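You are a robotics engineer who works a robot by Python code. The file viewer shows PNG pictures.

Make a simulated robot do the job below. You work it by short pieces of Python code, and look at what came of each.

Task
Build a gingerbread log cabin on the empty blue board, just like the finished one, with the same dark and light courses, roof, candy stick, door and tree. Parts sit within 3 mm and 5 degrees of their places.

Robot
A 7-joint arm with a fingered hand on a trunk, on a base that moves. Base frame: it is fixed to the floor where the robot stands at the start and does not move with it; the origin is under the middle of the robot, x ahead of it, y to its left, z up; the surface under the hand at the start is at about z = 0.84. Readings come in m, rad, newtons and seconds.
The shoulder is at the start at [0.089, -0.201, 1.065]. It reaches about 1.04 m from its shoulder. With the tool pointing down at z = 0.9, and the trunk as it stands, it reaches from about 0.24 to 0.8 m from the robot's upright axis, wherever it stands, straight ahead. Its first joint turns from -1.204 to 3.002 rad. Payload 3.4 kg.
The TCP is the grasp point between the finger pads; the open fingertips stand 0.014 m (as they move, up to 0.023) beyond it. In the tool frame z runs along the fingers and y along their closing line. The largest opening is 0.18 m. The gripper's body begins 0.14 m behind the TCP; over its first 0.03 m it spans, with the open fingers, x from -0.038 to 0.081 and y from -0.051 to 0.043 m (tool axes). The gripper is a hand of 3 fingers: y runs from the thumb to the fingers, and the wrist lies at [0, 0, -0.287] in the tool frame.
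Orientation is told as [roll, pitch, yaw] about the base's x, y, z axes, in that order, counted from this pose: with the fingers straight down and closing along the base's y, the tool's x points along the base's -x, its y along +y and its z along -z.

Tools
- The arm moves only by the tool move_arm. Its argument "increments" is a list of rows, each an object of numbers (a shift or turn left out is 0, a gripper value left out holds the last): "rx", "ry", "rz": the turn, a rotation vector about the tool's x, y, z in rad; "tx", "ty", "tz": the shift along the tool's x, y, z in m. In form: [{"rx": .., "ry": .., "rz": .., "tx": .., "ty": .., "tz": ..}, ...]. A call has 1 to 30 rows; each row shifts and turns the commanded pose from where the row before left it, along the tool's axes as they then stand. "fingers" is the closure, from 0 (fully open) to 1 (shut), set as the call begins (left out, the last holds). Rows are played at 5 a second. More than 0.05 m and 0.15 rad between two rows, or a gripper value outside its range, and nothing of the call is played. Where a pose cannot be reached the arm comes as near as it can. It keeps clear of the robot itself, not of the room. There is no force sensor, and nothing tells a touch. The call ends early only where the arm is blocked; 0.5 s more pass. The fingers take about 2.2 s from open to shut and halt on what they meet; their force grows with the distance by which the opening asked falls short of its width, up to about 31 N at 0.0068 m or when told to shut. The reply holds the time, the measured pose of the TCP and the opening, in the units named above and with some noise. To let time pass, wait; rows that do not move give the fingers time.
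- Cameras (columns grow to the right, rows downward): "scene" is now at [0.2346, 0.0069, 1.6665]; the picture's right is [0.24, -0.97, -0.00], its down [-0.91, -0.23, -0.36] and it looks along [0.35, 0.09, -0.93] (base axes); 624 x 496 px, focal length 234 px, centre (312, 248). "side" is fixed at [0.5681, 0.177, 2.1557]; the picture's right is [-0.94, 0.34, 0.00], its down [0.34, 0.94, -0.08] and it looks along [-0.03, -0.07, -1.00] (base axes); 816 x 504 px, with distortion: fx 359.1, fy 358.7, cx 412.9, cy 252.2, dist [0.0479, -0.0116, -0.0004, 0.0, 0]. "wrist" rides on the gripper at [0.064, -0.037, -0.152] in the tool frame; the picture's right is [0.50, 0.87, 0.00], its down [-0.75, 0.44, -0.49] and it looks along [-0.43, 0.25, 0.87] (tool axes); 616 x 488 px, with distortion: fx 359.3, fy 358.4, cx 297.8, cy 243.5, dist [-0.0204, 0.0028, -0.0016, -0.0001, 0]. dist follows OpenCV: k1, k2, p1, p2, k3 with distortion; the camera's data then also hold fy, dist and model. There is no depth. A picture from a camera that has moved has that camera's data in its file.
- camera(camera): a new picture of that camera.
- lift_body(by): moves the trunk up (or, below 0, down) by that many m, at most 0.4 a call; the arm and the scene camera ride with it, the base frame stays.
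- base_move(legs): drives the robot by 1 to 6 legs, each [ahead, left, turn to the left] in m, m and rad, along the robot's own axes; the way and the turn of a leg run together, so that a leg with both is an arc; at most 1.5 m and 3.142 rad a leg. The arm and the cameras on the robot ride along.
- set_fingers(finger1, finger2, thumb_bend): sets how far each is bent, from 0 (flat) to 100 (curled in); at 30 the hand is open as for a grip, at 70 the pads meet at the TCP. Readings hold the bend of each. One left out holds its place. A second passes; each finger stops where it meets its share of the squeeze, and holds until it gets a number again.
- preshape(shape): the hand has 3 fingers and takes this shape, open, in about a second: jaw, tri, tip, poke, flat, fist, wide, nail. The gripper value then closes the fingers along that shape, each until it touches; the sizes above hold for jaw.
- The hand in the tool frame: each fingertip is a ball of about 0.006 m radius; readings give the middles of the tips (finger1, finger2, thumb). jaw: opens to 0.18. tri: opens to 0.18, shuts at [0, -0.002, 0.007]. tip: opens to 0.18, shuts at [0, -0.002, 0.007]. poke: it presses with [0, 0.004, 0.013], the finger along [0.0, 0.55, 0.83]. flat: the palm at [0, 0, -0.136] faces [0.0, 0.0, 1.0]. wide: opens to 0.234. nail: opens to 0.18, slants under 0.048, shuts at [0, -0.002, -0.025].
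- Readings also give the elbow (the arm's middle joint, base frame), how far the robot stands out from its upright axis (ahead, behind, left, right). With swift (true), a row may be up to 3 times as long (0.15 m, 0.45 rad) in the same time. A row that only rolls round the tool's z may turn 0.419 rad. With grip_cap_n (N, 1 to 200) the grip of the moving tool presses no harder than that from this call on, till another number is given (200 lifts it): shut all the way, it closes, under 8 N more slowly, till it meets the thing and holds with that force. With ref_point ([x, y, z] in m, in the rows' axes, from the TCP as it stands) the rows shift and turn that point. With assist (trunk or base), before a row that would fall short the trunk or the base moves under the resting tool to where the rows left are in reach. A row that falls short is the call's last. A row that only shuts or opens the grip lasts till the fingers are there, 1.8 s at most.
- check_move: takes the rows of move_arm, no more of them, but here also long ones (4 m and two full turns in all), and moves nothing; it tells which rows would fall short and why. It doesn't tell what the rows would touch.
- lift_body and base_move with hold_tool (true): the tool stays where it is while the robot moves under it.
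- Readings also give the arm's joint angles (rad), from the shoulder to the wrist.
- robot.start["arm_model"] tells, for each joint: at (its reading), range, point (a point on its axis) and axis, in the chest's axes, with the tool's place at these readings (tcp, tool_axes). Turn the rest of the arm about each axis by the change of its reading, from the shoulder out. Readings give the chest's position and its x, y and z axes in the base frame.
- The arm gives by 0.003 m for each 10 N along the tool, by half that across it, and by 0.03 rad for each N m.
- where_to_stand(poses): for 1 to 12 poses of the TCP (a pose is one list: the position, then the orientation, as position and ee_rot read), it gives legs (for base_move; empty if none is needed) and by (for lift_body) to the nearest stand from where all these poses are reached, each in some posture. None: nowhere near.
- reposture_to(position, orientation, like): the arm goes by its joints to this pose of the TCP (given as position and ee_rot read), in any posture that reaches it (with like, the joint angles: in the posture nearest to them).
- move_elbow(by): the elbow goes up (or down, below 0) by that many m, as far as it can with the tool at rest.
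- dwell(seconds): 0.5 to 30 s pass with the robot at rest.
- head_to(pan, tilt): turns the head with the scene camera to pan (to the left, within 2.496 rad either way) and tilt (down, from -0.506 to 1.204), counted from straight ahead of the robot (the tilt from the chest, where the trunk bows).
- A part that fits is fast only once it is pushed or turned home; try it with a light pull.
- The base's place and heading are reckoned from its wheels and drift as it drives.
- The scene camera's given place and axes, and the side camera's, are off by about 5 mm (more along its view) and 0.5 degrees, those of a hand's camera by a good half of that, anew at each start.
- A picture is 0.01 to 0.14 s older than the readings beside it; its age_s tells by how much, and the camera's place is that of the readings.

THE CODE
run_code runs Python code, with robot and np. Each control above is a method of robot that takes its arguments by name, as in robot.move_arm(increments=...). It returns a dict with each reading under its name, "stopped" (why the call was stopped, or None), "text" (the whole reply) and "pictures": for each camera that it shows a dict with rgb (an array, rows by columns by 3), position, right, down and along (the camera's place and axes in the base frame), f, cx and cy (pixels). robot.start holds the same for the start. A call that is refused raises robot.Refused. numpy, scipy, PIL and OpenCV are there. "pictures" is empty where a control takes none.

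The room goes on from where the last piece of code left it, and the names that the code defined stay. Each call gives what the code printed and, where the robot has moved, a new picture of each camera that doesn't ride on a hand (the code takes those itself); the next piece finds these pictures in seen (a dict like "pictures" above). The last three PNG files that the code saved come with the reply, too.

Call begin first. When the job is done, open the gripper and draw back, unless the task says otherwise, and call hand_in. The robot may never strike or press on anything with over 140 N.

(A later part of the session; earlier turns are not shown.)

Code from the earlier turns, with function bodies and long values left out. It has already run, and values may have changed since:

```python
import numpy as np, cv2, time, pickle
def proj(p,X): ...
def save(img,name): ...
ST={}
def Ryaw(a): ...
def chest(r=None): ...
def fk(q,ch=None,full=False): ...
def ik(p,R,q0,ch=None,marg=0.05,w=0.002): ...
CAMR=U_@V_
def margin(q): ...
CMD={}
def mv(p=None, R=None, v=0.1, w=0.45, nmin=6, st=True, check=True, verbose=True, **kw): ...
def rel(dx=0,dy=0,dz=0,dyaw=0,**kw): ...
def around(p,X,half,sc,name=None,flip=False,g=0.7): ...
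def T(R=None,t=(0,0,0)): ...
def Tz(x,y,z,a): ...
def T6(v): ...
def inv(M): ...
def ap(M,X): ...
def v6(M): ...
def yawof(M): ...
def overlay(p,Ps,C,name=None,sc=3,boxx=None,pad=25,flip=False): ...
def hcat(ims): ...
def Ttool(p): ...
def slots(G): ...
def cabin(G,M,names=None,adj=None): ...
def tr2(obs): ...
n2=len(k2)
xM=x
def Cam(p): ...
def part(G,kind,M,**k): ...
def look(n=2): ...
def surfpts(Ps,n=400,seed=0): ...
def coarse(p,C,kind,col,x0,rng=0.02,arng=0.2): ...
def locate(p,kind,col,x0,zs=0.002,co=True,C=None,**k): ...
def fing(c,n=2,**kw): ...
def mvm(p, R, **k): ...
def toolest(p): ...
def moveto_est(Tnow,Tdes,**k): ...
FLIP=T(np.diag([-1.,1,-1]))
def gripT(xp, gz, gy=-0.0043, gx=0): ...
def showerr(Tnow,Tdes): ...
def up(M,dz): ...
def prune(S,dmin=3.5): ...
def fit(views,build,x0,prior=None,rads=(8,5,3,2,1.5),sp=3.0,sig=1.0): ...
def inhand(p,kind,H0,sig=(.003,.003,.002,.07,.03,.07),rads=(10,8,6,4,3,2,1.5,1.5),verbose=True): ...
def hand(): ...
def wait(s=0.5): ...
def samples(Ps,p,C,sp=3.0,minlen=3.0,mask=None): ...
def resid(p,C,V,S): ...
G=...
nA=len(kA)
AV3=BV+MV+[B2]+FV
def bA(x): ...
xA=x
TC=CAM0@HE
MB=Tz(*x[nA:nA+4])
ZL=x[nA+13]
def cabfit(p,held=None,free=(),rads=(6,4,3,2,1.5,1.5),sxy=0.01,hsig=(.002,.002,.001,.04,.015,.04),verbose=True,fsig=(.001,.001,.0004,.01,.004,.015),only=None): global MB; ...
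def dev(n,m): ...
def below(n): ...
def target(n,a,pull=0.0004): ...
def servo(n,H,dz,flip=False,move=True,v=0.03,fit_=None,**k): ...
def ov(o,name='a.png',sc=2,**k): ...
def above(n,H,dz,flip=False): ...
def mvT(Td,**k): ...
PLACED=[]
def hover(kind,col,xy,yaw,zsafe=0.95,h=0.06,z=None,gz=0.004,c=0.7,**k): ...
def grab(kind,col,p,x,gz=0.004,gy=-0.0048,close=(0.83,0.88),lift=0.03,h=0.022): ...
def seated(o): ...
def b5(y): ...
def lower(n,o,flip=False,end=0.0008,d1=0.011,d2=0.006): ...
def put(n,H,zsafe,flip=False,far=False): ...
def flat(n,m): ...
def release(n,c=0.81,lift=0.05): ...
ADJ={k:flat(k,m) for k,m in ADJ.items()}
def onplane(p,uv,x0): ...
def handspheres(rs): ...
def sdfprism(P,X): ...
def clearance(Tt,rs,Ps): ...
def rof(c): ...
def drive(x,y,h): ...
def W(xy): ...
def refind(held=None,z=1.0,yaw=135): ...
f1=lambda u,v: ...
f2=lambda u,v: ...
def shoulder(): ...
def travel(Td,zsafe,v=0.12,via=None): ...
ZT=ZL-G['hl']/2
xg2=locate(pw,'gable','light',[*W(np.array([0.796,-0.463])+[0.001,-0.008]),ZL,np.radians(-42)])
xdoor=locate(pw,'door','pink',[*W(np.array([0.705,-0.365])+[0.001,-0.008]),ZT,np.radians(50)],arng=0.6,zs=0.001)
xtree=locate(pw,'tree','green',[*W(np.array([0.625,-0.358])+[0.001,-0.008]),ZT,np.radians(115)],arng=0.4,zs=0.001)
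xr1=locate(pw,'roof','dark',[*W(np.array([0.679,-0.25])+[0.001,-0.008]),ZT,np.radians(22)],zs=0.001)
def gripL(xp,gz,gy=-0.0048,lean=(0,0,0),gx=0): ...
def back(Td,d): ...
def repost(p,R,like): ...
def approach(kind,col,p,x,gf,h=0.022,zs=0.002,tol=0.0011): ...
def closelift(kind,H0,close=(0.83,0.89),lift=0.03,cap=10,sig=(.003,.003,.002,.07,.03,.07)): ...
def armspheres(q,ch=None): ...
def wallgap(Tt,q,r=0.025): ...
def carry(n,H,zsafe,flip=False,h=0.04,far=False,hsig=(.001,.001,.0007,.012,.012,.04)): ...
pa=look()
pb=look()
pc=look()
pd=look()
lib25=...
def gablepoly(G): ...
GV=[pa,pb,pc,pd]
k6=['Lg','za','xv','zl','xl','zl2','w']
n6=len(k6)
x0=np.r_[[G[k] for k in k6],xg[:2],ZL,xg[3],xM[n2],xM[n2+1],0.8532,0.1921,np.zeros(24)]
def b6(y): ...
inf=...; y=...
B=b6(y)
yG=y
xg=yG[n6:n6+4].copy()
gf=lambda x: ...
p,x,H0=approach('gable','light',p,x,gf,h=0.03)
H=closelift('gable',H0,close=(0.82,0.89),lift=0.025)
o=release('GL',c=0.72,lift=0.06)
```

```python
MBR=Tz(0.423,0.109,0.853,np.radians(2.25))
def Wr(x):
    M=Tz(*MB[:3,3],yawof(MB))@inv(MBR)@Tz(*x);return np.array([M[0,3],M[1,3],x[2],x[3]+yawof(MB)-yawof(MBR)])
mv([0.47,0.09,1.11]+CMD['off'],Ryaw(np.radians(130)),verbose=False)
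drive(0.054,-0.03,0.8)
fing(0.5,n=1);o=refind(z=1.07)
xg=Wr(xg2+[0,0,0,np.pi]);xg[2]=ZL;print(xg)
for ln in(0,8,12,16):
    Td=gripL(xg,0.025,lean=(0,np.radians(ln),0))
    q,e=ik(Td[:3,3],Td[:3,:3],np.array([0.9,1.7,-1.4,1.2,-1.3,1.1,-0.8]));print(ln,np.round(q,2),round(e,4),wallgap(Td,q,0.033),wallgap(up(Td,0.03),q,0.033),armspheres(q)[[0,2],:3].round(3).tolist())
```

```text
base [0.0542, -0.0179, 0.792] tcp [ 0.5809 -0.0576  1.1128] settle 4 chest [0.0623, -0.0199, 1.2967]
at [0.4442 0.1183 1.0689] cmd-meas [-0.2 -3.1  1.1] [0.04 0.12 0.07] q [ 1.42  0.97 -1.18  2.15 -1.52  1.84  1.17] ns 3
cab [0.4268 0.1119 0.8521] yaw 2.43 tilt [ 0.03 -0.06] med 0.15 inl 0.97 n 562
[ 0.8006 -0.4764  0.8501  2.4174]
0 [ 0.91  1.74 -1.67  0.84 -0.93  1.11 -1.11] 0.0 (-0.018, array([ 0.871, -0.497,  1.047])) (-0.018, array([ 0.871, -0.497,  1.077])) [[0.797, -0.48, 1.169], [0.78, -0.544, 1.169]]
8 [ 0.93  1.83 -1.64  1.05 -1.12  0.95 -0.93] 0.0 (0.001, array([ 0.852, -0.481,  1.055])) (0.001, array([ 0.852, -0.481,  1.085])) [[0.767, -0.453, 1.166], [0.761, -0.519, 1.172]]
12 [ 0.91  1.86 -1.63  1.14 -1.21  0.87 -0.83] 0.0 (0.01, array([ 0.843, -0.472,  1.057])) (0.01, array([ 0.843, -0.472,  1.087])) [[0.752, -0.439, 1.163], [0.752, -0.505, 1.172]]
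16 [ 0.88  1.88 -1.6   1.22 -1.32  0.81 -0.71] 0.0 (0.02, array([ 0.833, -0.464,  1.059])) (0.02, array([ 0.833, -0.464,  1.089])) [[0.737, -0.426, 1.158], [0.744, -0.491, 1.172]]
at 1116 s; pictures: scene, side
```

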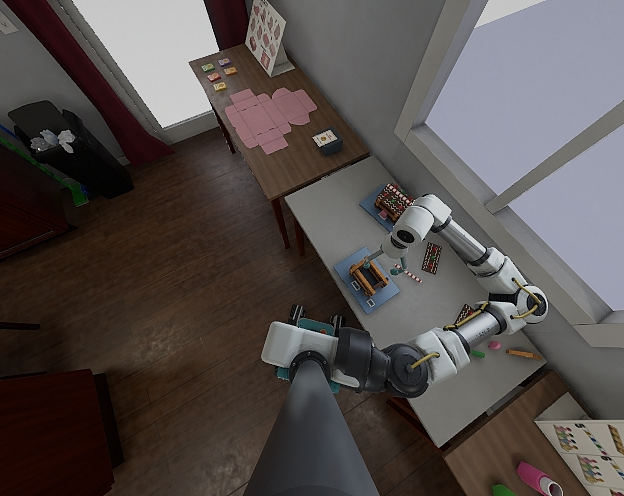

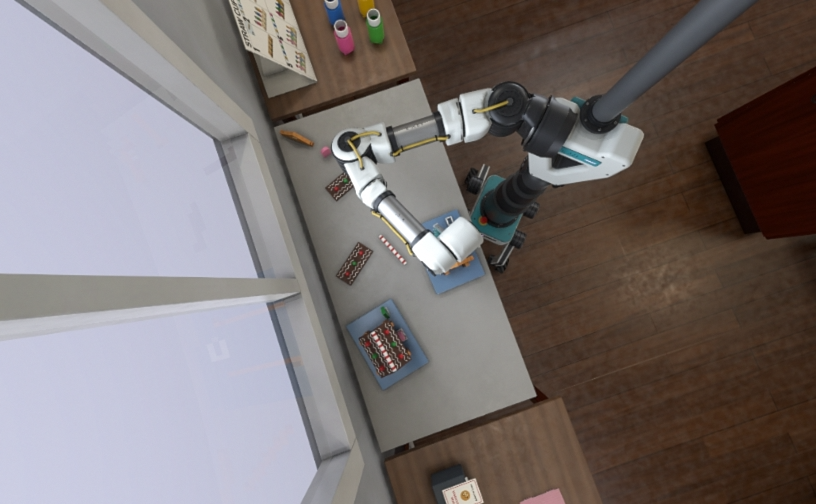

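```python
xg=Wr(xg2);xg[2]=ZL
gf=lambda x:gripL(x,0.025,lean=(0,np.radians(-10),0));Td=gf(xg)
q,e=ik(Td[:3,3],Td[:3,:3],np.array([0.9,1.7,-1.4,1.2,-1.3,1.1,2.2]));print(q,e,wallgap(Td,q,rof(0.76)),clearance(Td,rof(0.76),part(G,'door',Tz(*Wr(xdoor)))+part(G,'tree',Tz(*Wr(xtree)))))
fing(0.76,n=1)
mv([0.62,-0.10,1.06]+CMD['off'],Ryaw(np.radians(60)),st=False,verbose=False)
mv([0.68,-0.36,1.02]+CMD['off'],Ryaw(np.radians(-20)),st=False,verbose=False)
mv(back(Td,0.075)[:3,3]+[-0.01,0,0]+CMD['off'],Td[:3,:3],v=0.07);CMD['off']=CMD['p']-ST['p']
p=look();x=locate(p,'gable','light',xg);print(wallgap(Ttool(p),ST['q']),ST['r']['elbow'])
overlay(p,part(G,'gable',Tz(*x)),Cam(p),'g.png',sc=1,boxx=(0,0,616,488));
```

```text
[ 0.8979  1.8268 -1.6061  1.0864 -1.1693  0.918   2.2734] 8.923398545198108e-06 (0.022, array([ 0.859, -0.476,  0.965])) (57.4, 'door', array([ 49.,  28., -51.]))
at [ 0.7816 -0.4657  0.9579] cmd-meas [ 1.4 -0.8 -1. ] [-0.18  0.05  0.02] q [ 1.25  1.97 -1.56  1.26 -1.48  1.2   2.39] ns 2
locate gable [ 0.7987 -0.4767  0.8493] yaw -41.4 score 0.88 med 0.13 inl 0.92 n 191
(0.032, array([ 0.835, -0.47 ,  1.041])) [0.399, -0.4787, 1.3302]
at 1129 s; pictures: scene, side, g.png
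```

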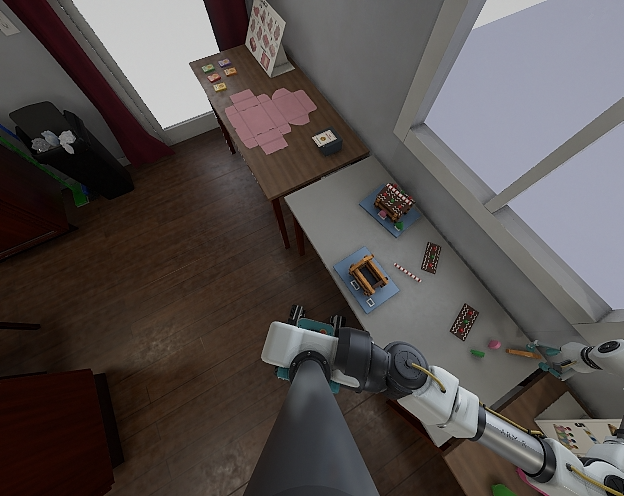

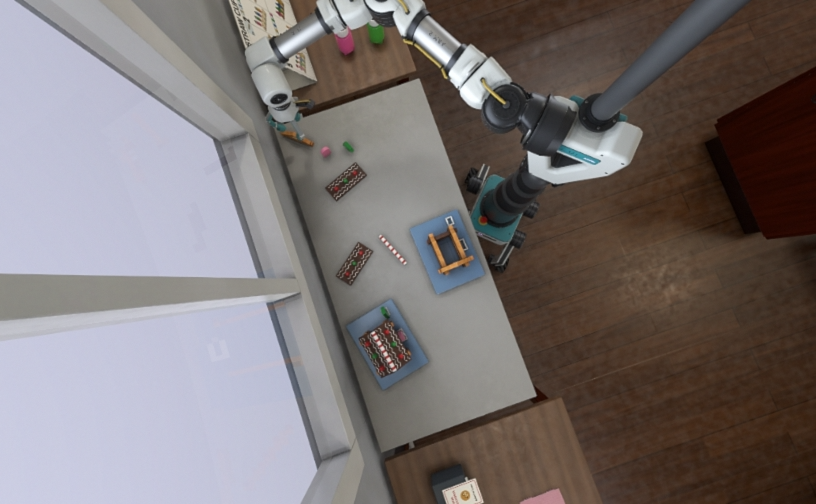

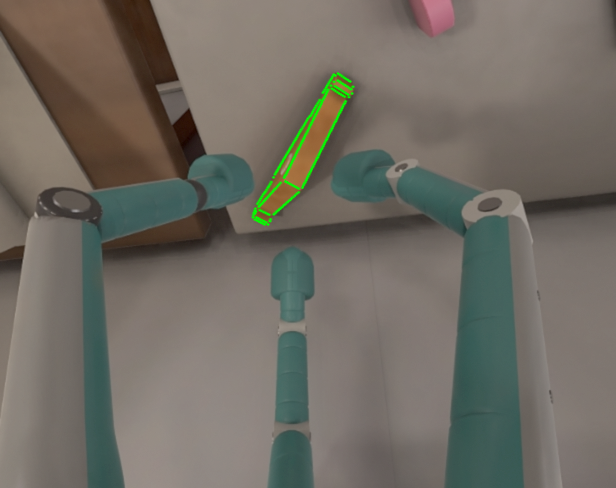

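```python
gf=lambda x:gripL(x,0.0235,lean=(0,np.radians(-10),0))
p,x,H0=approach('gable','light',p,x,gf,h=0.03)
H=closelift('gable',H0,close=(0.82,0.89),lift=0.02)
```

```text
locate gable [ 0.7995 -0.476   0.8497] yaw -41.4 score 0.00 med 0.15 inl 0.88 n 244
locate gable [ 0.8    -0.4767  0.8499] yaw -41.4 score 0.00 med 0.14 inl 0.88 n 294
  err mm [ 1.3  0.4 -0.2] deg [ 0.25 -0.19 -0.01]
locate gable [ 0.7991 -0.4763  0.8493] yaw -41.4 score 0.00 med 0.14 inl 0.88 n 294
  err mm [-0.1  0.   0.5] deg [ 0.21 -0.22 -0.02]
  hand 0.0185 [68.0, 68.0, 65.0] [[9.7, 7.3, 5.8], [-8.0, 6.9, 6.2], [0.0, -14.5, 7.4]]
  hand 0.0189 [66.0, 66.0, 66.0] [[11.8, 8.0, 7.0], [-12.4, 8.1, 7.0], [0.2, -16.2, 6.6]]
inhand [ 4.5 -4.6 30.2] rot [ 0.6 10.5  0. ] med 0.21 inl 0.87 sd [0.2 0.1 0.4 3.5 4.7 1.6]
  H0 [ 4.1 -4.7 29.7] [ 0.3 10.  -0. ]
at 1144 s; pictures: scene, side, g.png
```

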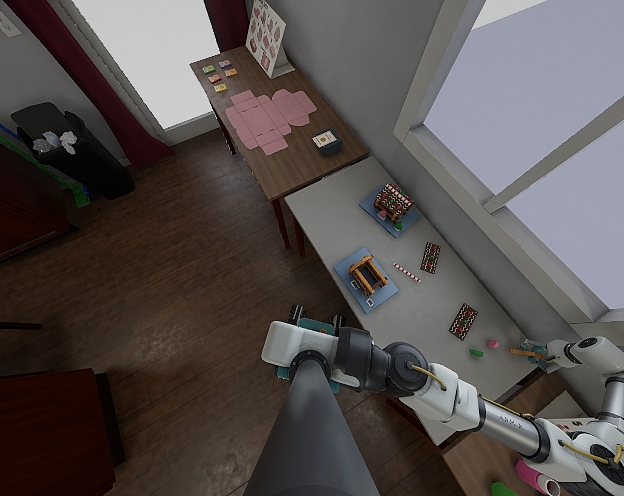

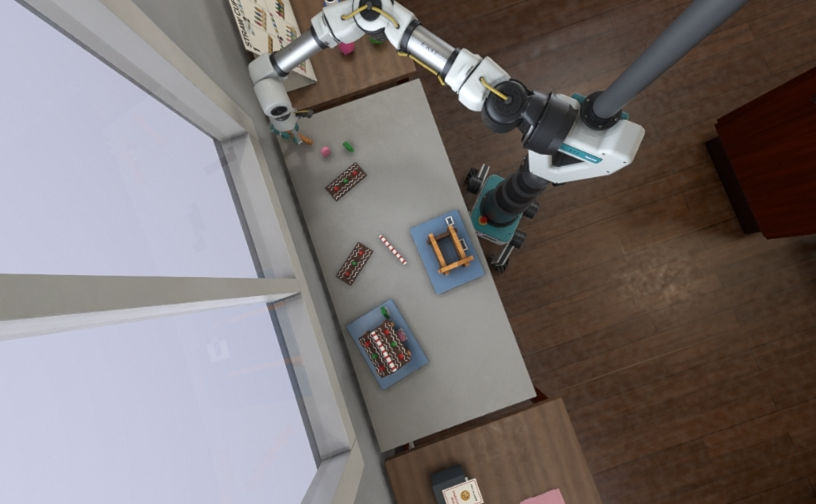

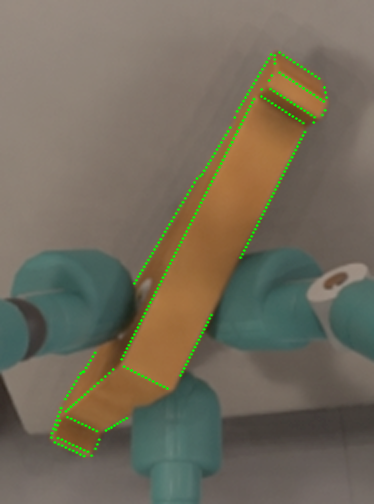

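```python
rel(dx=-0.02,dy=0.01,dz=0.065,v=0.05,st=False,verbose=False)
rel(dx=-0.08,dy=0.08,dz=0.07,dyaw=0.3,st=False,verbose=False)
rel(dx=-0.06,dy=0.22,dz=0.02,dyaw=1.7,st=False,verbose=False)
rel(dx=-0.04,dy=0.08,dyaw=1.2);q=look();H=inhand(q,'gable',H)
o=carry('GR',H,1.06,flip=True,hsig=(.001,.001,.0007,.02,.015,.04));print(clearance(above('GR',o['H'],0,True),rof(0.72),[P for P in cabin(G,MB,PLACED,ADJ) if P.get('name') in('GL','L3F','L3B')]))
o=lower('GR',o,flip=True);hand();ov(o,'g.png',sc=1.5)
assert seated(o)
o=release('GR',c=0.72,lift=0.06);ov(o,sc=1.5);
```

```text
at [ 0.6019 -0.0821  1.0559] cmd-meas [-1.2 -1.2 -0.5] [-0.05 -0.12  0.15] q [ 1.31  1.71 -1.22  1.92 -1.34  1.61  0.12] ns 2
inhand [ 4.6 -4.6 30.4] rot [ 0.6 10.5  0.1] med 0.18 inl 0.85 sd [0.2 0.1 0.5 3.4 5.6 1.6]
at [0.4312 0.0531 1.0028] cmd-meas [ 0.4 -1.9 -0.1] [-0.15  0.08  0.01] q [ 1.28  1.26 -1.26  2.22 -1.47  1.6   0.14] ns 2
cab [0.426  0.1118 0.8525] yaw 2.38 tilt [0.03 0.  ] med 0.16 inl 0.94 n 884
  H [ 4.6 -4.8 30.1] [ 0.3 10.5  0.1]
   L3F off mm [0.6 0.3 0. ] deg [0.  0.1 0.6]
   L3B off mm [0.7 0.3 0.1] deg [ 0.  -0.2  0.6]
(14.0, 'L3B', array([27., 16.,  7.]))
  part-target mm [ 1.3  0.3 38.3] deg [ 0.43 -0.33  0.08]
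  part-target mm [-0.   0.5 15.8] deg [-0.07  0.13  0.03]
  part-target mm [ 0.7  0.6 11.8] deg [-0.01  0.17  0.06]
  part-target mm [ 0.   0.6 11.5] deg [-0.03  0.13 -0.05]
  part-target mm [-0.2 -0.1  5.7] deg [0.31 0.22 0.11]
  part-target mm [ 0.8 -0.1  1.9] deg [0.25 0.21 0.23]
  H [ 4.6 -5.1 30.1] [ 0.1 10.5  0.3] inl 0.89
  hand 0.0192 [66.0, 66.0, 66.0] [[13.4, 7.8, 6.7], [-12.4, 8.1, 7.0], [0.2, -16.2, 6.6]]
cab [0.4263 0.1113 0.8526] yaw 2.44 tilt [0.07 0.08] med 0.16 inl 0.97 n 807
   GR off mm [1.5 0.3 0.6] deg [-0.1 -0.3  0.1]
cab [0.4263 0.1113 0.8527] yaw 2.38 tilt [ 0.06 -0.01] med 0.15 inl 0.96 n 797
   GR off mm [1.5 0.2 0. ] deg [-0.   0.   0.1]
   L3F off mm [0.7 0.4 0. ] deg [0.  0.  0.7]
   L3B off mm [0.6 0.4 0. ] deg [ 0.  -0.   0.6]
at 1183 s; pictures: scene, side, g.png, a.png
```

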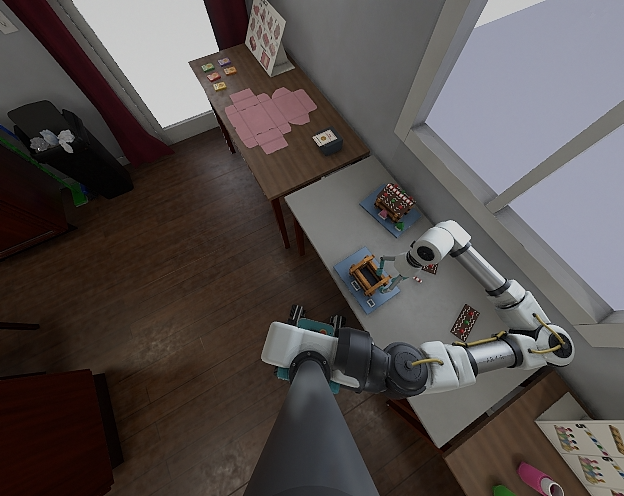

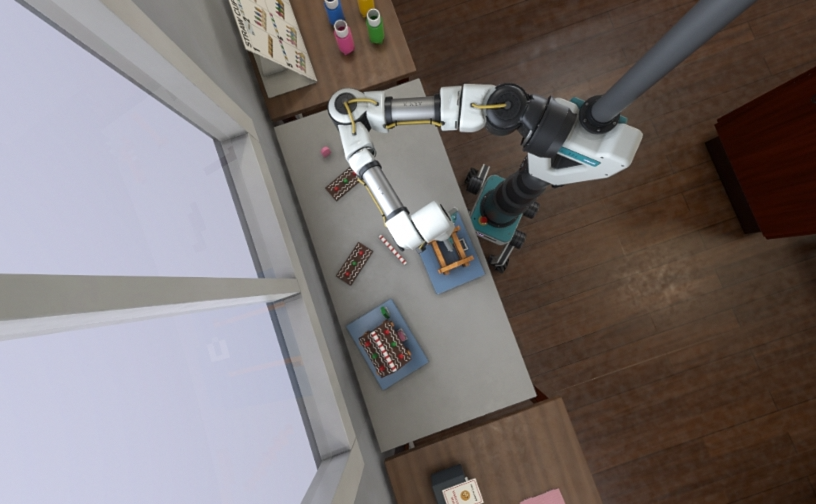

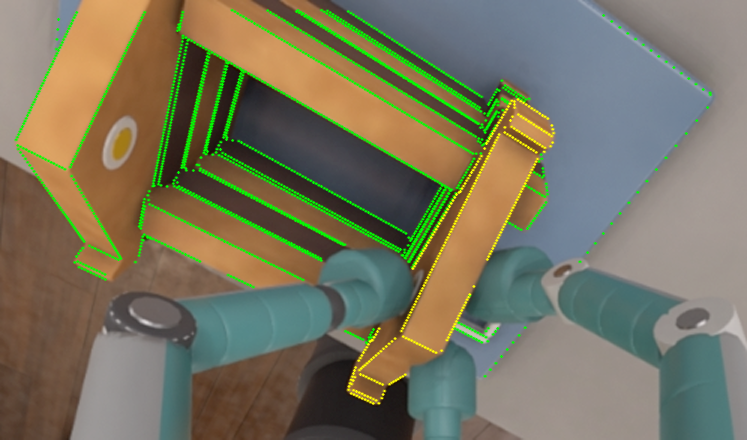

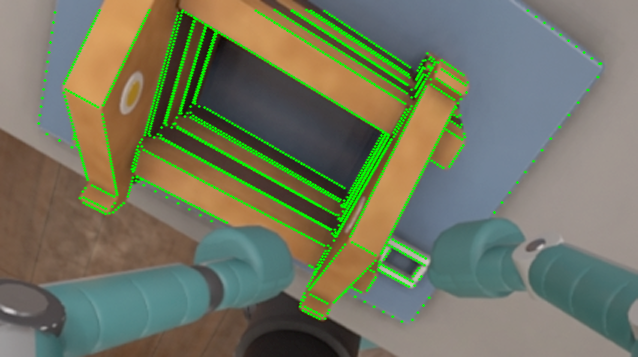

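```python
lib26=r'''
def survey(views,names,fsig=(.002,.002,.0015,.02,.02,.03),rads=(3,2,2,1.5,1.5),Mref=None,dz0=None):
    SL=slots(G);nf=len(names);A0={n:ADJ.get(n,SL[n][1]) for n in names};M0=Tz(*MB[:3,3],yawof(MB));Cs=[]
    for v in views:
        o=cabfit(v,verbose=False);Cs.append(M0@inv(o['M'])@o['C'])
    def adj(x):
        a=dict(ADJ);a.update({n:A0[n]@T6(x[6*i:6*i+6]) for i,n in enumerate(names)});return a
    def b(x):
        Ps=cabin(G,M0,PLACED,adj(x));return [(Ps,C@T6(x[6*nf+6*i:6*nf+6*i+6])) for i,C in enumerate(Cs)]
    sg=np.r_[np.tile(fsig,nf),np.tile([.003]*3+[.006]*3,len(views))]
    x,inf=fit(views,b,np.zeros(len(sg)),lambda x:x/sg,rads=rads,sp=3.0);a=adj(x);print('med %.2f inl %.2f'%(inf['med'],inf['inl']))
    for i,n in enumerate(names): print('%-6s'%n,dev(n,a[n]),'sd',np.round(inf['sd'][6*i:6*i+3]*1e3,1))
    return a,b(x)
def viewpose(yaw,z,tgt=(0,0,0.05),pitch=0):
    R=Ryaw(np.radians(yaw));d=R@CAMR@np.array([0,-0.12,1.]);C0=ap(MB,tgt);c=C0-d*((z+0.157-C0[2])/-d[2]);return T(R,c-R@TC[:3,3])
'''
open('lib26.py','w').write(lib26); exec(lib26)
fing(0.0,n=1);rel(dz=1.045-ST['p'][2],st=False,verbose=False);SVW=[]
for yaw,sh in [(150,(0.04,0)),(195,(0.03,0.03)),(235,(0,0.05)),(110,(0.03,-0.04)),(60,(0,-0.05))]:
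    V=viewpose(yaw,1.045);V[:2,3]+=sh
    try: mv(V[:3,3]+CMD['off'],V[:3,:3],verbose=False);SVW.append(look())
    except RuntimeError as e: print(yaw,str(e)[:110])
a,B=survey(SVW,PLACED)
save(hcat([overlay(v,*b,sc=1.5,pad=5) for v,b in list(zip(SVW,B))[:3]]),'a.png')
```

```text
med 0.13 inl 0.97
L0B    off mm [-0.3  0.3  0.4] deg [ 0.1 -0.   0.3] sd [0.3 0.3 0.9]
L0F    off mm [-0.3  0.2  0.2] deg [0.2 0.1 0.2] sd [0.4 0.4 0.8]
S0R    off mm [-0.   0.7  0.3] deg [0.  0.  0.1] sd [0.5 0.3 0.8]
S0L    off mm [-0.5 -0.1  0.6] deg [ 0.1 -0.1  0.4] sd [0.7 0.4 1.1]
L1B    off mm [-0.8 -0.3  0.4] deg [ 0.1 -0.2 -0.1] sd [0.5 0.4 1. ]
L1F    off mm [-1.   0.6  0.6] deg [ 0.  -0.2  0.2] sd [0.7 0.6 1.1]
S1L    off mm [-0.7  0.3  0. ] deg [-0.1  0.1  0.4] sd [0.5 0.3 0.8]
S1R    off mm [ 0.1  0.2 -0.4] deg [0.  0.2 0.2] sd [0.4 0.4 1. ]
L2B    off mm [-0.6  0.2  0.1] deg [ 0.  -0.   0.5] sd [0.5 0.4 1.1]
L2F    off mm [-0.3 -0.1  0.1] deg [ 0.1 -0.   0.7] sd [0.7 0.6 1.1]
S2L    off mm [-0.5  0.1 -0.2] deg [0.1 0.  0.5] sd [0.4 0.3 0.8]
S2R    off mm [0.8 0.2 0. ] deg [ 0.  -0.   0.3] sd [0.4 0.6 1.3]
L3B    off mm [0.3 0.6 0.2] deg [ 0.  -0.4  0.6] sd [0.3 0.2 0.4]
L3F    off mm [ 0.1  0.4 -0.4] deg [-0.   0.3  0.9] sd [0.3 0.3 0.4]
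GL     off mm [-0.9  0.9 -0.1] deg [ 0.4 -0.1  0.2] sd [0.2 0.2 0.3]
GR     off mm [ 1.2  0.2 -0.2] deg [-0.1 -0.1  0.3] sd [0.2 0.2 0.3]
at 1207 s; pictures: scene, side, a.png
```

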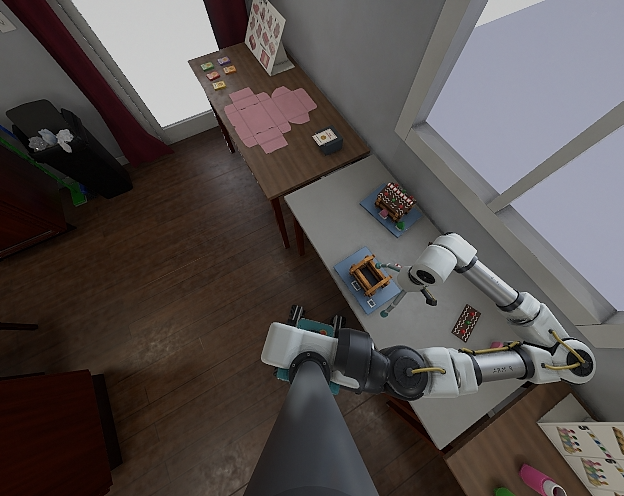

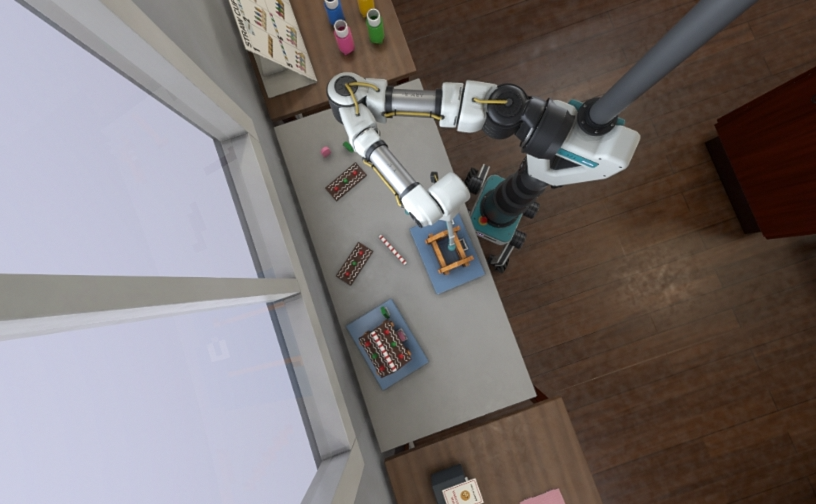

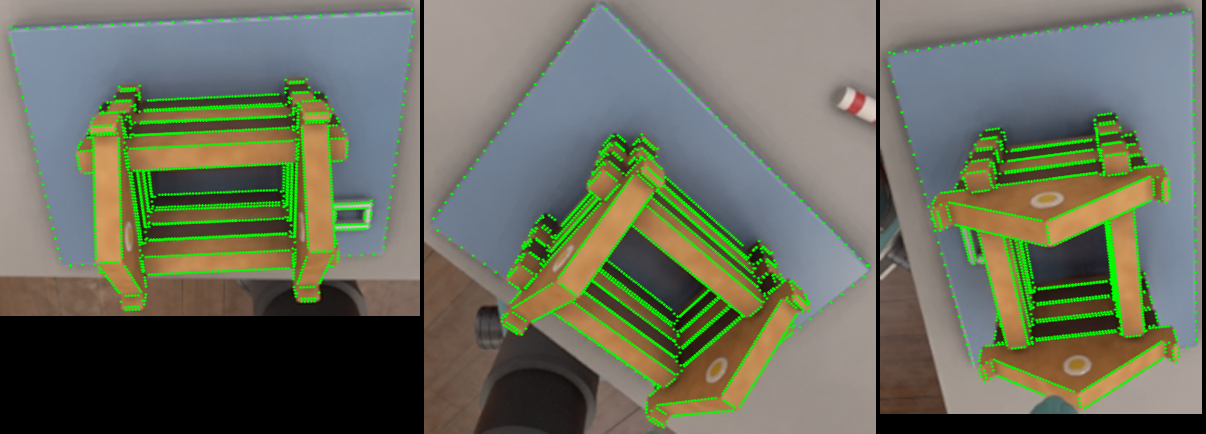

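```python
ADJ.update({k:flat(k,m) for k,m in a.items()})
xr=Wr(xr1);xr[2]=ZT;RV=[]
travel(T(Ryaw(np.radians(140)),(xr[0]+0.02,xr[1],0.95)),1.05);RV.append(look())
mv([xr[0]+0.0,xr[1]+0.03,0.94]+CMD['off'],Ryaw(np.radians(200)));RV.append(look())
for v in RV: xr=locate(v,'roof','dark',xr,zs=0.001)
save(hcat([around(v,xr[:3],(150,130),3) for v in RV]),'a.png')
```

```text
at [ 0.7077 -0.2637  0.95  ] cmd-meas [-2.1 -1.8 -0.1] [0.02 0.21 0.14] q [ 1.37  1.9  -1.54  1.66 -1.52  1.39 -0.32] ns 2
at [ 0.683  -0.2348  0.9417] cmd-meas [ 0.1 -0.6 -1.8] [-0.02  0.05  0.03] q [ 1.31  1.89 -1.52  1.75 -1.52  1.35 -1.27] ns 3
locate roof [ 0.6858 -0.2626  0.8401] yaw 20.9 score 0.84 med 0.05 inl 1.00 n 213
locate roof [ 0.6844 -0.2627  0.8408] yaw 20.9 score 0.78 med 0.07 inl 1.00 n 219
at 1220 s; pictures: scene, side, a.png
```

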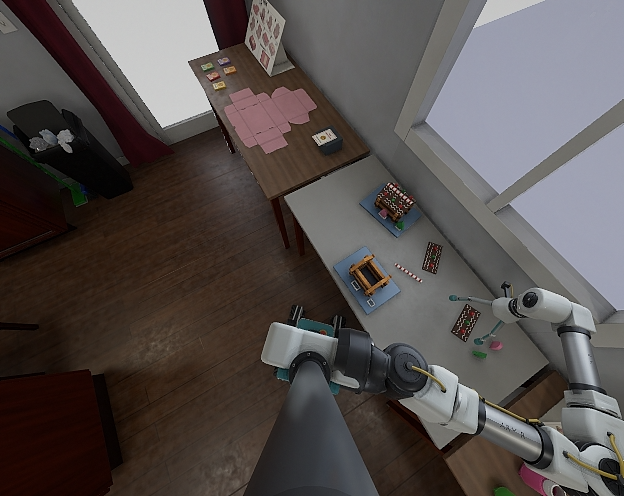

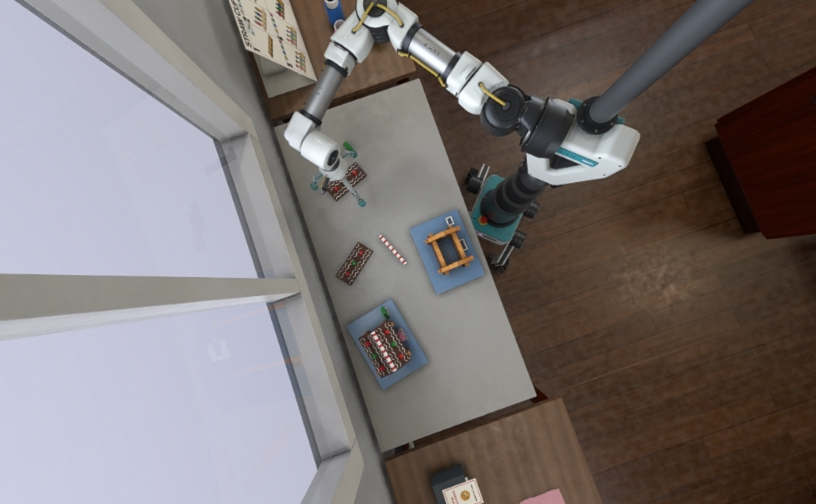

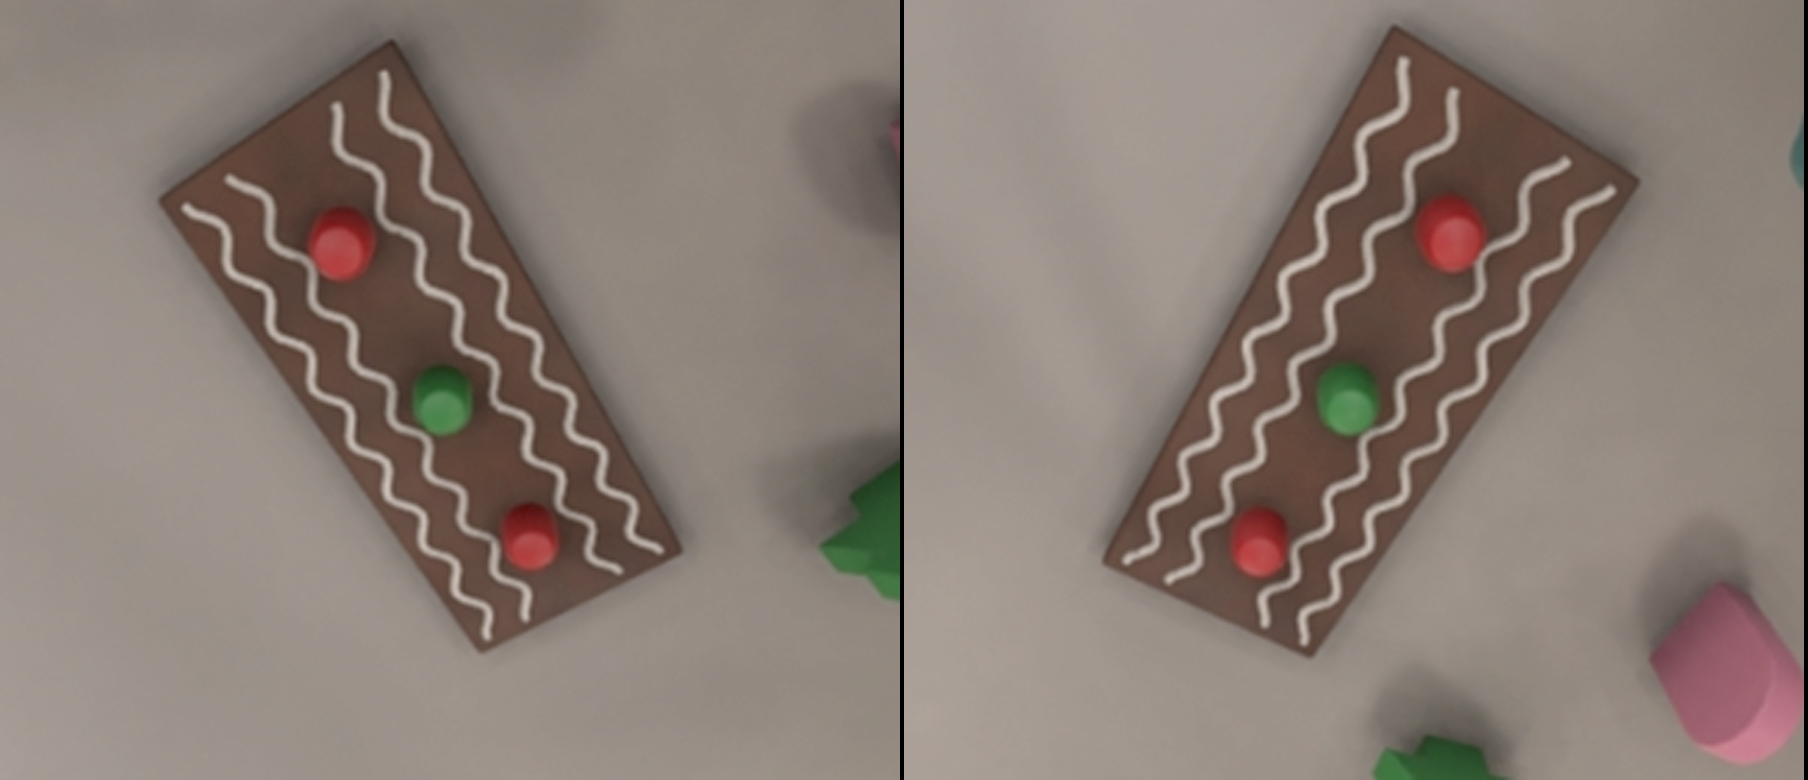

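```python
def px(v,X,half,sc,u,w):
    c=proj(v,X)[0];return (max(int(c[0]-half[0]),0)+(u+.5)/sc-.5,max(int(c[1]-half[1]),0)+(w+.5)/sc-.5)
for nm,a1,a2 in(('g',(440,408),(1350-904,406)),('r1',(338,249),(1453-904,238)),('r2',(530,545),(1260-904,549))):
    X,e=tr2([(RV[0],px(RV[0],xr[:3],(150,130),3,*a1)),(RV[1],px(RV[1],xr[:3],(150,130),3,*a2))]);print(nm,ap(inv(Tz(*xr)),X)*1e3,e)
G.update(gr=.0075,gh=.016,gs=.045)
B=bA(xA);Gm=dict(G);Gm.update(za=0.04432,xv=0.05503);ims=[]
for i in(7,8):
    Ps=[dict(P,use=P['tag']=='gum') for P in cabin(Gm,Tz(xA[nA+4],xA[nA+5],xA[nA+2],xA[nA+6]))]
    ims.append(overlay(AV3[i],Ps,B[i][1],sc=6,pad=8,flip=True))
save(hcat(ims),'a.png')
def chestat(bx,by,h):
    c,C=chest();b=ST['r']['robot x, y, heading'];M=Tz(bx,by,0,h)@inv(Tz(b[0],b[1],0,b[2]))@T(C,c);return M[:3,3],M[:3,:3]
Hr=inv(gripL([0,0,0,0],G['tr']+0.008,gy=0))
for st in[(0.054,-0.02,0.8),(0.0,0.335,0.39),(-0.12,0.25,0.39),(-0.08,0.1,0.6),(-0.05,0.0,0.4)]:
    ch=chestat(*st);print(st)
    for n,fl in(('RB',False),('RF',True),('RF',False)):
        Td=above(n,Hr,0,fl);best=None
        for q7 in(-2,0,2):
            q,e=ik(Td[:3,3],Td[:3,:3],np.array([0.9,1.6,-1.1,1.9,-1.5,1.3,q7]),ch)
            if best is None or e<best[1]-1e-4: best=(q,e)
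        print('  ',n,fl,np.round(best[0],2),'err %.3f margin %.2f'%(best[1],margin(best[0]).min()),np.round(fk(best[0],ch,True)[2][3],2))
```

```text
g [ 0.8958  0.0449 17.5009] [array([0.5, 0.8]), array([ 0.4, -0.9])]
r1 [45.4968  0.1094 16.4477] [array([0.6, 0.8]), array([ 0.5, -0.9])]
r2 [-44.315   -0.0769  16.352 ] [array([0.4, 0.7]), array([ 0.3, -0.7])]
(0.054, -0.02, 0.8)
   RB False [ 1.25  1.09 -1.4   1.68 -1.15  1.61  1.32] err 0.000 margin 0.40 [ 0.59 -0.24  1.22]
   RF True [ 1.65  0.4  -1.82  2.43 -1.92  1.96 -0.37] err 0.000 margin 0.05 [0.56 0.03 1.29]
   RF False [ 1.65  0.4  -1.82  2.43 -1.92  1.96  2.77] err 0.000 margin 0.05 [0.56 0.03 1.29]
(0.0, 0.335, 0.39)
   RB False [ 1.2   1.24 -1.3   1.52 -1.33  1.96  0.66] err 0.000 margin 0.05 [ 0.37 -0.12  1.23]
   RF True [ 1.39  2.08 -1.6   2.46 -1.93  0.94 -2.33] err 0.085 margin 0.05 [ 0.09 -0.23  1.31]
   RF False [ 1.41  2.08 -1.62  2.46 -1.93  0.95  0.81] err 0.085 margin 0.05 [ 0.09 -0.23  1.31]
(-0.12, 0.25, 0.39)
   RB False [ 1.48  0.86 -1.63  0.96 -1.27  1.96  0.49] err 0.000 margin 0.05 [ 0.34 -0.08  1.25]
   RF True [ 1.87  1.41 -1.99  2.46 -2.25  1.38 -1.64] err 0.006 margin 0.05 [ 0.21 -0.24  1.29]
   RF False [ 1.75  1.42 -1.86  2.46 -2.26  1.4   1.48] err 0.006 margin 0.05 [ 0.2  -0.25  1.28]
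(-0.08, 0.1, 0.6)
   RB False [ 1.3   0.96 -1.36  1.22 -1.26  1.9   0.87] err 0.000 margin 0.11 [ 0.42 -0.17  1.22]
   RF True [ 2.29  0.58 -2.52  2.46 -2.06  1.25 -0.71] err 0.010 margin 0.05 [ 0.39 -0.07  1.47]
   RF False [ 2.29  0.58 -2.52  2.46 -2.06  1.25  2.43] err 0.009 margin 0.05 [ 0.39 -0.07  1.47]
(-0.05, 0.0, 0.4)
   RB False [ 1.38  0.46 -1.43  0.96 -1.28  1.89  0.92] err 0.000 margin 0.11 [ 0.43 -0.18  1.21]
   RF True [ 1.37  0.49 -1.47  2.24 -2.29  1.96 -1.2 ] err 0.000 margin 0.05 [ 0.43 -0.19  1.21]
   RF False [ 1.4   0.49 -1.5   2.24 -2.27  1.94  1.96] err 0.000 margin 0.07 [ 0.43 -0.19  1.22]
at 1220 s; pictures: a.png
```

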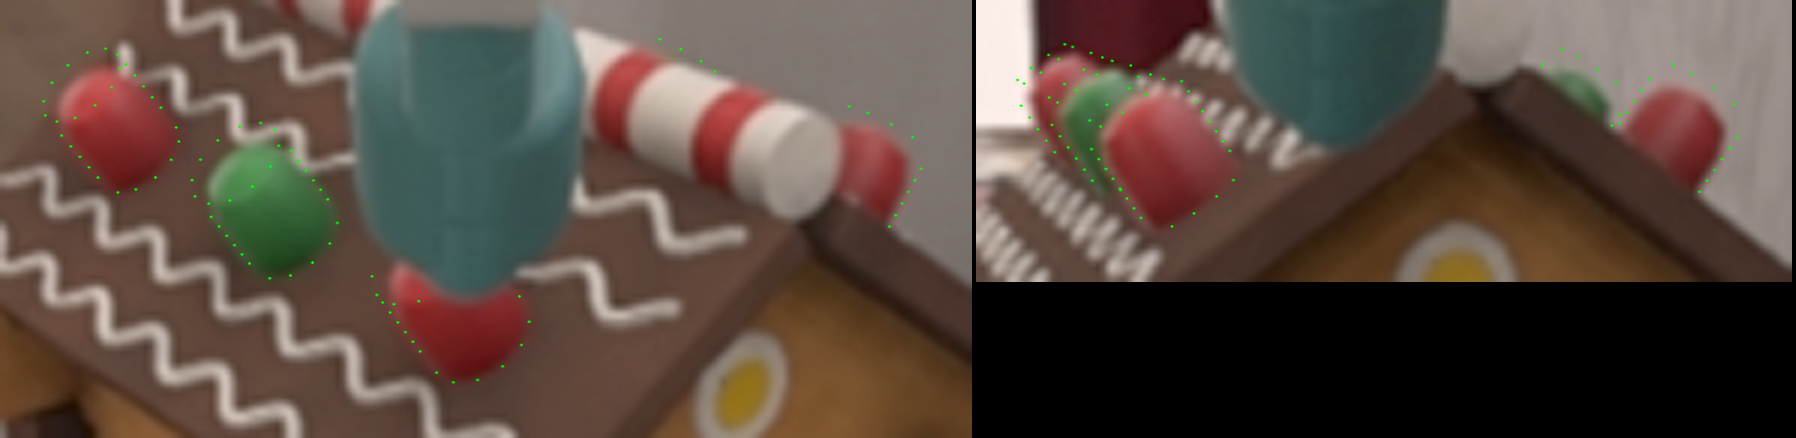

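```python
G.update(gr=.0072,gh=.014)
xr[3]+=np.pi;xr[2]=ZT
gf=lambda x:gripL(x,G['tr']+0.0075,gy=0)
print(clearance(gf(xr),rof(0.8),part(G,'roof',Tz(*xr))[1:]),clearance(gf(xr),rof(0.8),part(G,'door',Tz(*Wr(xdoor)))+part(G,'tree',Tz(*Wr(xtree)))))
fing(0.8,n=1);mv(up(gf(xr),0.05)[:3,3]+CMD['off'],gf(xr)[:3,:3]);p=look();x=locate(p,'roof','dark',xr,co=False,zs=0.001)
p,x,H0=approach('roof','dark',p,x,gf,h=0.02,zs=0.001,tol=0.0008)
H=closelift('roof',H0,close=(0.88,0.94),lift=0.015)
```

```text
(7.6, 'gum', array([-26.,   9.,   2.])) (59.4, 'tree', array([-52.,  30., -66.]))
at [ 0.6822 -0.2621  0.9126] cmd-meas [ 0.2 -2.4 -1. ] [-0.07 -0.15  0.37] q [ 1.38  1.93 -1.63  1.72 -1.54  1.3  -1.35] ns 2
locate roof [ 0.6847 -0.2613  0.8404] yaw 200.9 score 0.00 med 0.08 inl 1.00 n 184
locate roof [ 0.6844 -0.2621  0.8398] yaw 200.9 score 0.00 med 0.08 inl 1.00 n 212
locate roof [ 0.6845 -0.2624  0.8403] yaw 200.9 score 0.00 med 0.08 inl 1.00 n 240
  err mm [-0.1  0.7 -0.3] deg [ 0.13  0.14 -0.2 ]
  hand 0.0155 [68.0, 68.0, 67.0] [[9.0, 4.9, 6.3], [-9.6, 5.9, 6.0], [-0.2, -11.2, 6.1]]
  hand 0.0145 [68.0, 68.0, 67.0] [[9.0, 4.9, 6.3], [-10.3, 6.1, 6.7], [-0.2, -11.2, 6.1]]
inhand [-0.6 -0.7 20.7] rot [-0.8  0.8  1.1] med 0.07 inl 1.00 sd [ 0.1  0.1  0.3 10.9  4.3  1.5]
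  H0 [ 0.1 -0.7 21.1] [-0.2 -0.1 -0.2]
at 1239 s; pictures: scene, side, g.png
```

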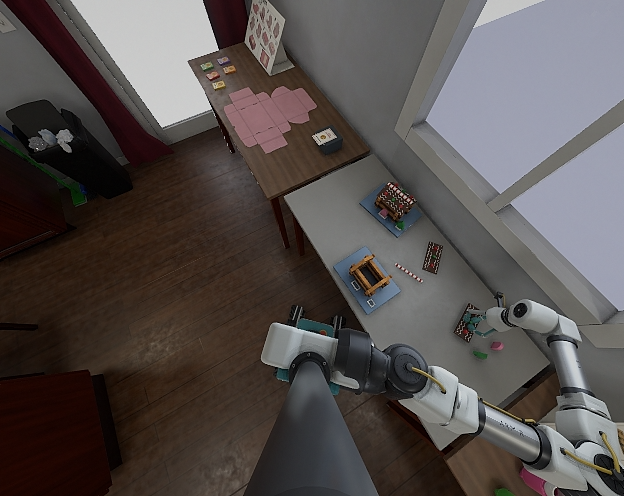

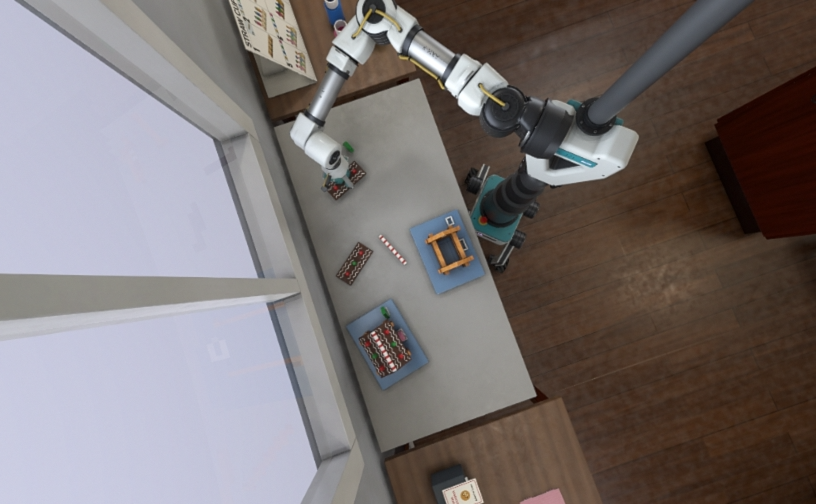

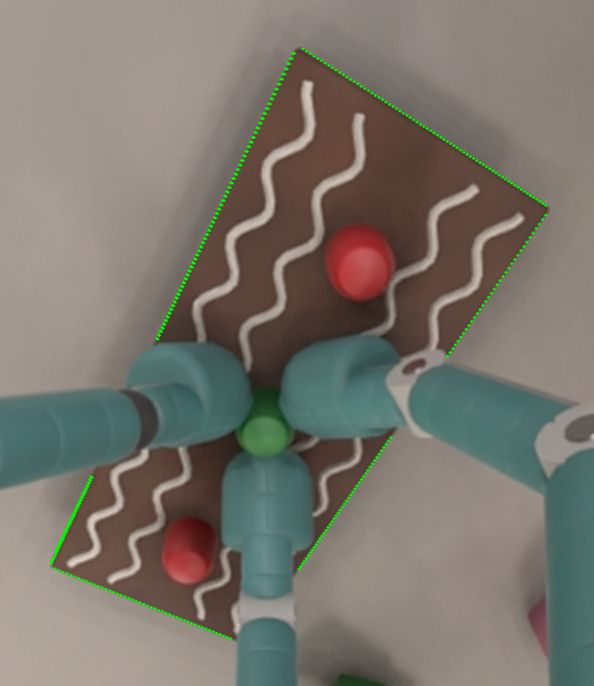

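```python
rel(dz=0.07,v=0.05,st=False,verbose=False)
mv([0.62,-0.10,0.94]+CMD['off'],Ryaw(np.radians(92)),w=0.3,st=False,verbose=False)
Td=above('RB',H,0);mv([0.58,-0.10,0.925]+CMD['off'],Td[:3,:3],w=0.2);hand();q=look();H1=inhand(q,'roof',H);wait(4);q=look();H=inhand(q,'roof',H1);overlay(q,part(G,'roof',H),TC,'g.png',sc=1.5);print(ST['r']['elbow'])
```

```text
at [ 0.5791 -0.0999  0.9241] cmd-meas [-1.2 -1.9  0.8] [ 0.2   0.26 -0.27] q [ 1.22  1.48 -1.55  1.52 -1.16  1.67  0.76] ns 3
  hand 0.0149 [68.0, 68.0, 67.0] [[9.0, 4.9, 6.3], [-10.3, 4.4, 6.6], [-0.4, -11.7, 6.4]]
inhand [-0.6 -0.8 20.7] rot [ 1.  -1.6  6.8] med 0.08 inl 0.98 sd [ 0.1  0.1  0.3 13.2  5.2  1.5]
inhand [-0.7 -0.9 20.9] rot [ 0.8 -1.5  6.5] med 0.08 inl 0.98 sd [ 0.1  0.1  0.3 12.2  5.4  1.5]
[0.5287, -0.3663, 1.2567]
at 1257 s; pictures: scene, side, g.png
```

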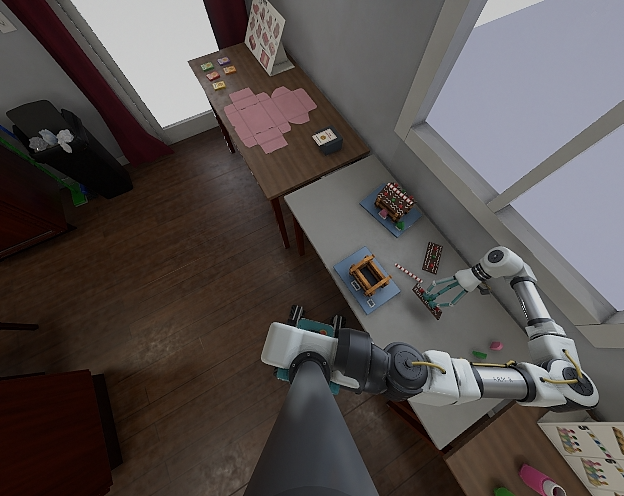

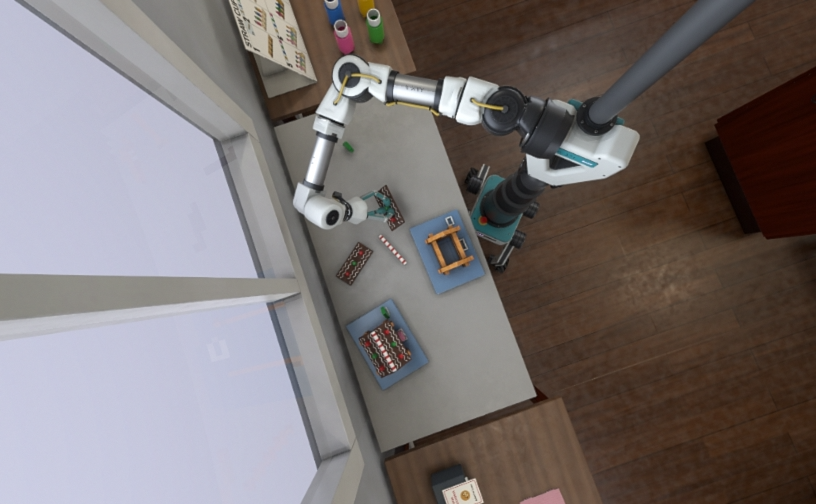

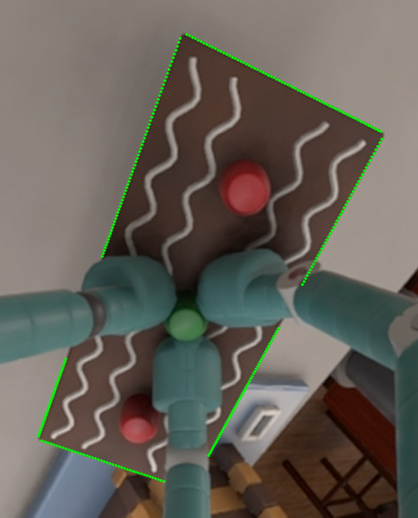

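```python
lib27=r'''
def rooftarget(n,a):
    SL=slots(G);dR=a['GR'][0,3];dL=a['GL'][0,3]
    return Tz((dR+dL)/2,0,0,np.arctan2(dR-dL,2*G['b']))@SL[n][1]
def rservo(n,H,off,flip=False,move=True,v=0.02,gain=1.0,rot=True,hsig=(.001,.001,.0007,.015,.015,.04),o=None,far=False,tg=None,kind='roof',free=()):
    # off: wanted offset in the target's frame; for the roof y is taken up the slope
    if o is None:
        p=look()
        if far: cabfit(p,(kind,H),rads=(25,18,12,8,5),only=['board'],sxy=0.02,verbose=False)
        o=cabfit(p,(kind,H),free=free,rads=(6,4,3,2,1.5,1.5),hsig=hsig,verbose=False);assert o['inf']['inl']>0.7,'poor fit'
    t0=rooftarget(n,ADJ) if tg is None else tg;sg=np.array([1,-1 if n=='RF' else 1,1]);F=Tz(0,0,0,np.pi) if flip else np.eye(4)
    now=inv(o['M'])@o['Tt']@o['H'];E=inv(t0)@now@inv(F);o['e']=E[:3,3]*sg;o['w']=v6(E)[3:]
    print('  part-target mm',np.round(o['e']*1e3,1),'deg',np.round(np.degrees(o['w']),2),'H',np.round(o['H'][:3,3]*1e3,1),np.round(np.degrees(v6(FLIP@o['H'])[3:]),1),'inl %.2f'%o['inf']['inl'])
    if move:
        want=np.array(off,float);want[:2]=o['e'][:2]+gain*(want[:2]-o['e'][:2])
        Tp=o['M']@t0@T(None if rot else E[:3,:3],want*sg)@F
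        moveto_est(o['Tt'],Tp@inv(o['H']),v=v,w=0.1,verbose=False)
    return o
'''
open('lib27.py','w').write(lib27); exec(lib27)
Td=MB@rooftarget('RB',ADJ)@T(None,(0,0.002,0.04))@inv(H);print(Td[:3,3])
rel(dz=1.04-ST['p'][2],v=0.06,st=False,verbose=False)
mv(np.r_[Td[:2,3]+[0.02,0],1.04]+CMD['off'],Td[:3,:3],v=0.07,w=0.15,st=False,verbose=False);mv(Td[:3,3]+CMD['off'],Td[:3,:3],v=0.04);hand();print(ST['r']['elbow'])
o=rservo('RB',H,None,move=False,hsig=(.002,.002,.001,.04,.04,.1));ov(o,sc=2);
```

```text
[0.4873 0.1148 1.0087]
at [0.484  0.1162 1.0094] cmd-meas [ 1.2 -3.2 -0.8] [-0.11  0.08 -0.15] q [ 1.35  1.07 -1.41  1.65 -1.13  1.7   1.44] ns 2
  hand 0.0148 [69.0, 68.0, 67.0] [[9.3, 4.1, 5.8], [-10.3, 4.4, 6.6], [-0.4, -11.7, 6.4]]
[0.5909, -0.2179, 1.2313]
  part-target mm [ 0.4  4.5 38.8] deg [0.18 0.79 1.07] H [-0.6 -0.9 20.5] [ 1.2 -0.6  7.2] inl 0.92
at 1266 s; pictures: scene, side, a.png
```

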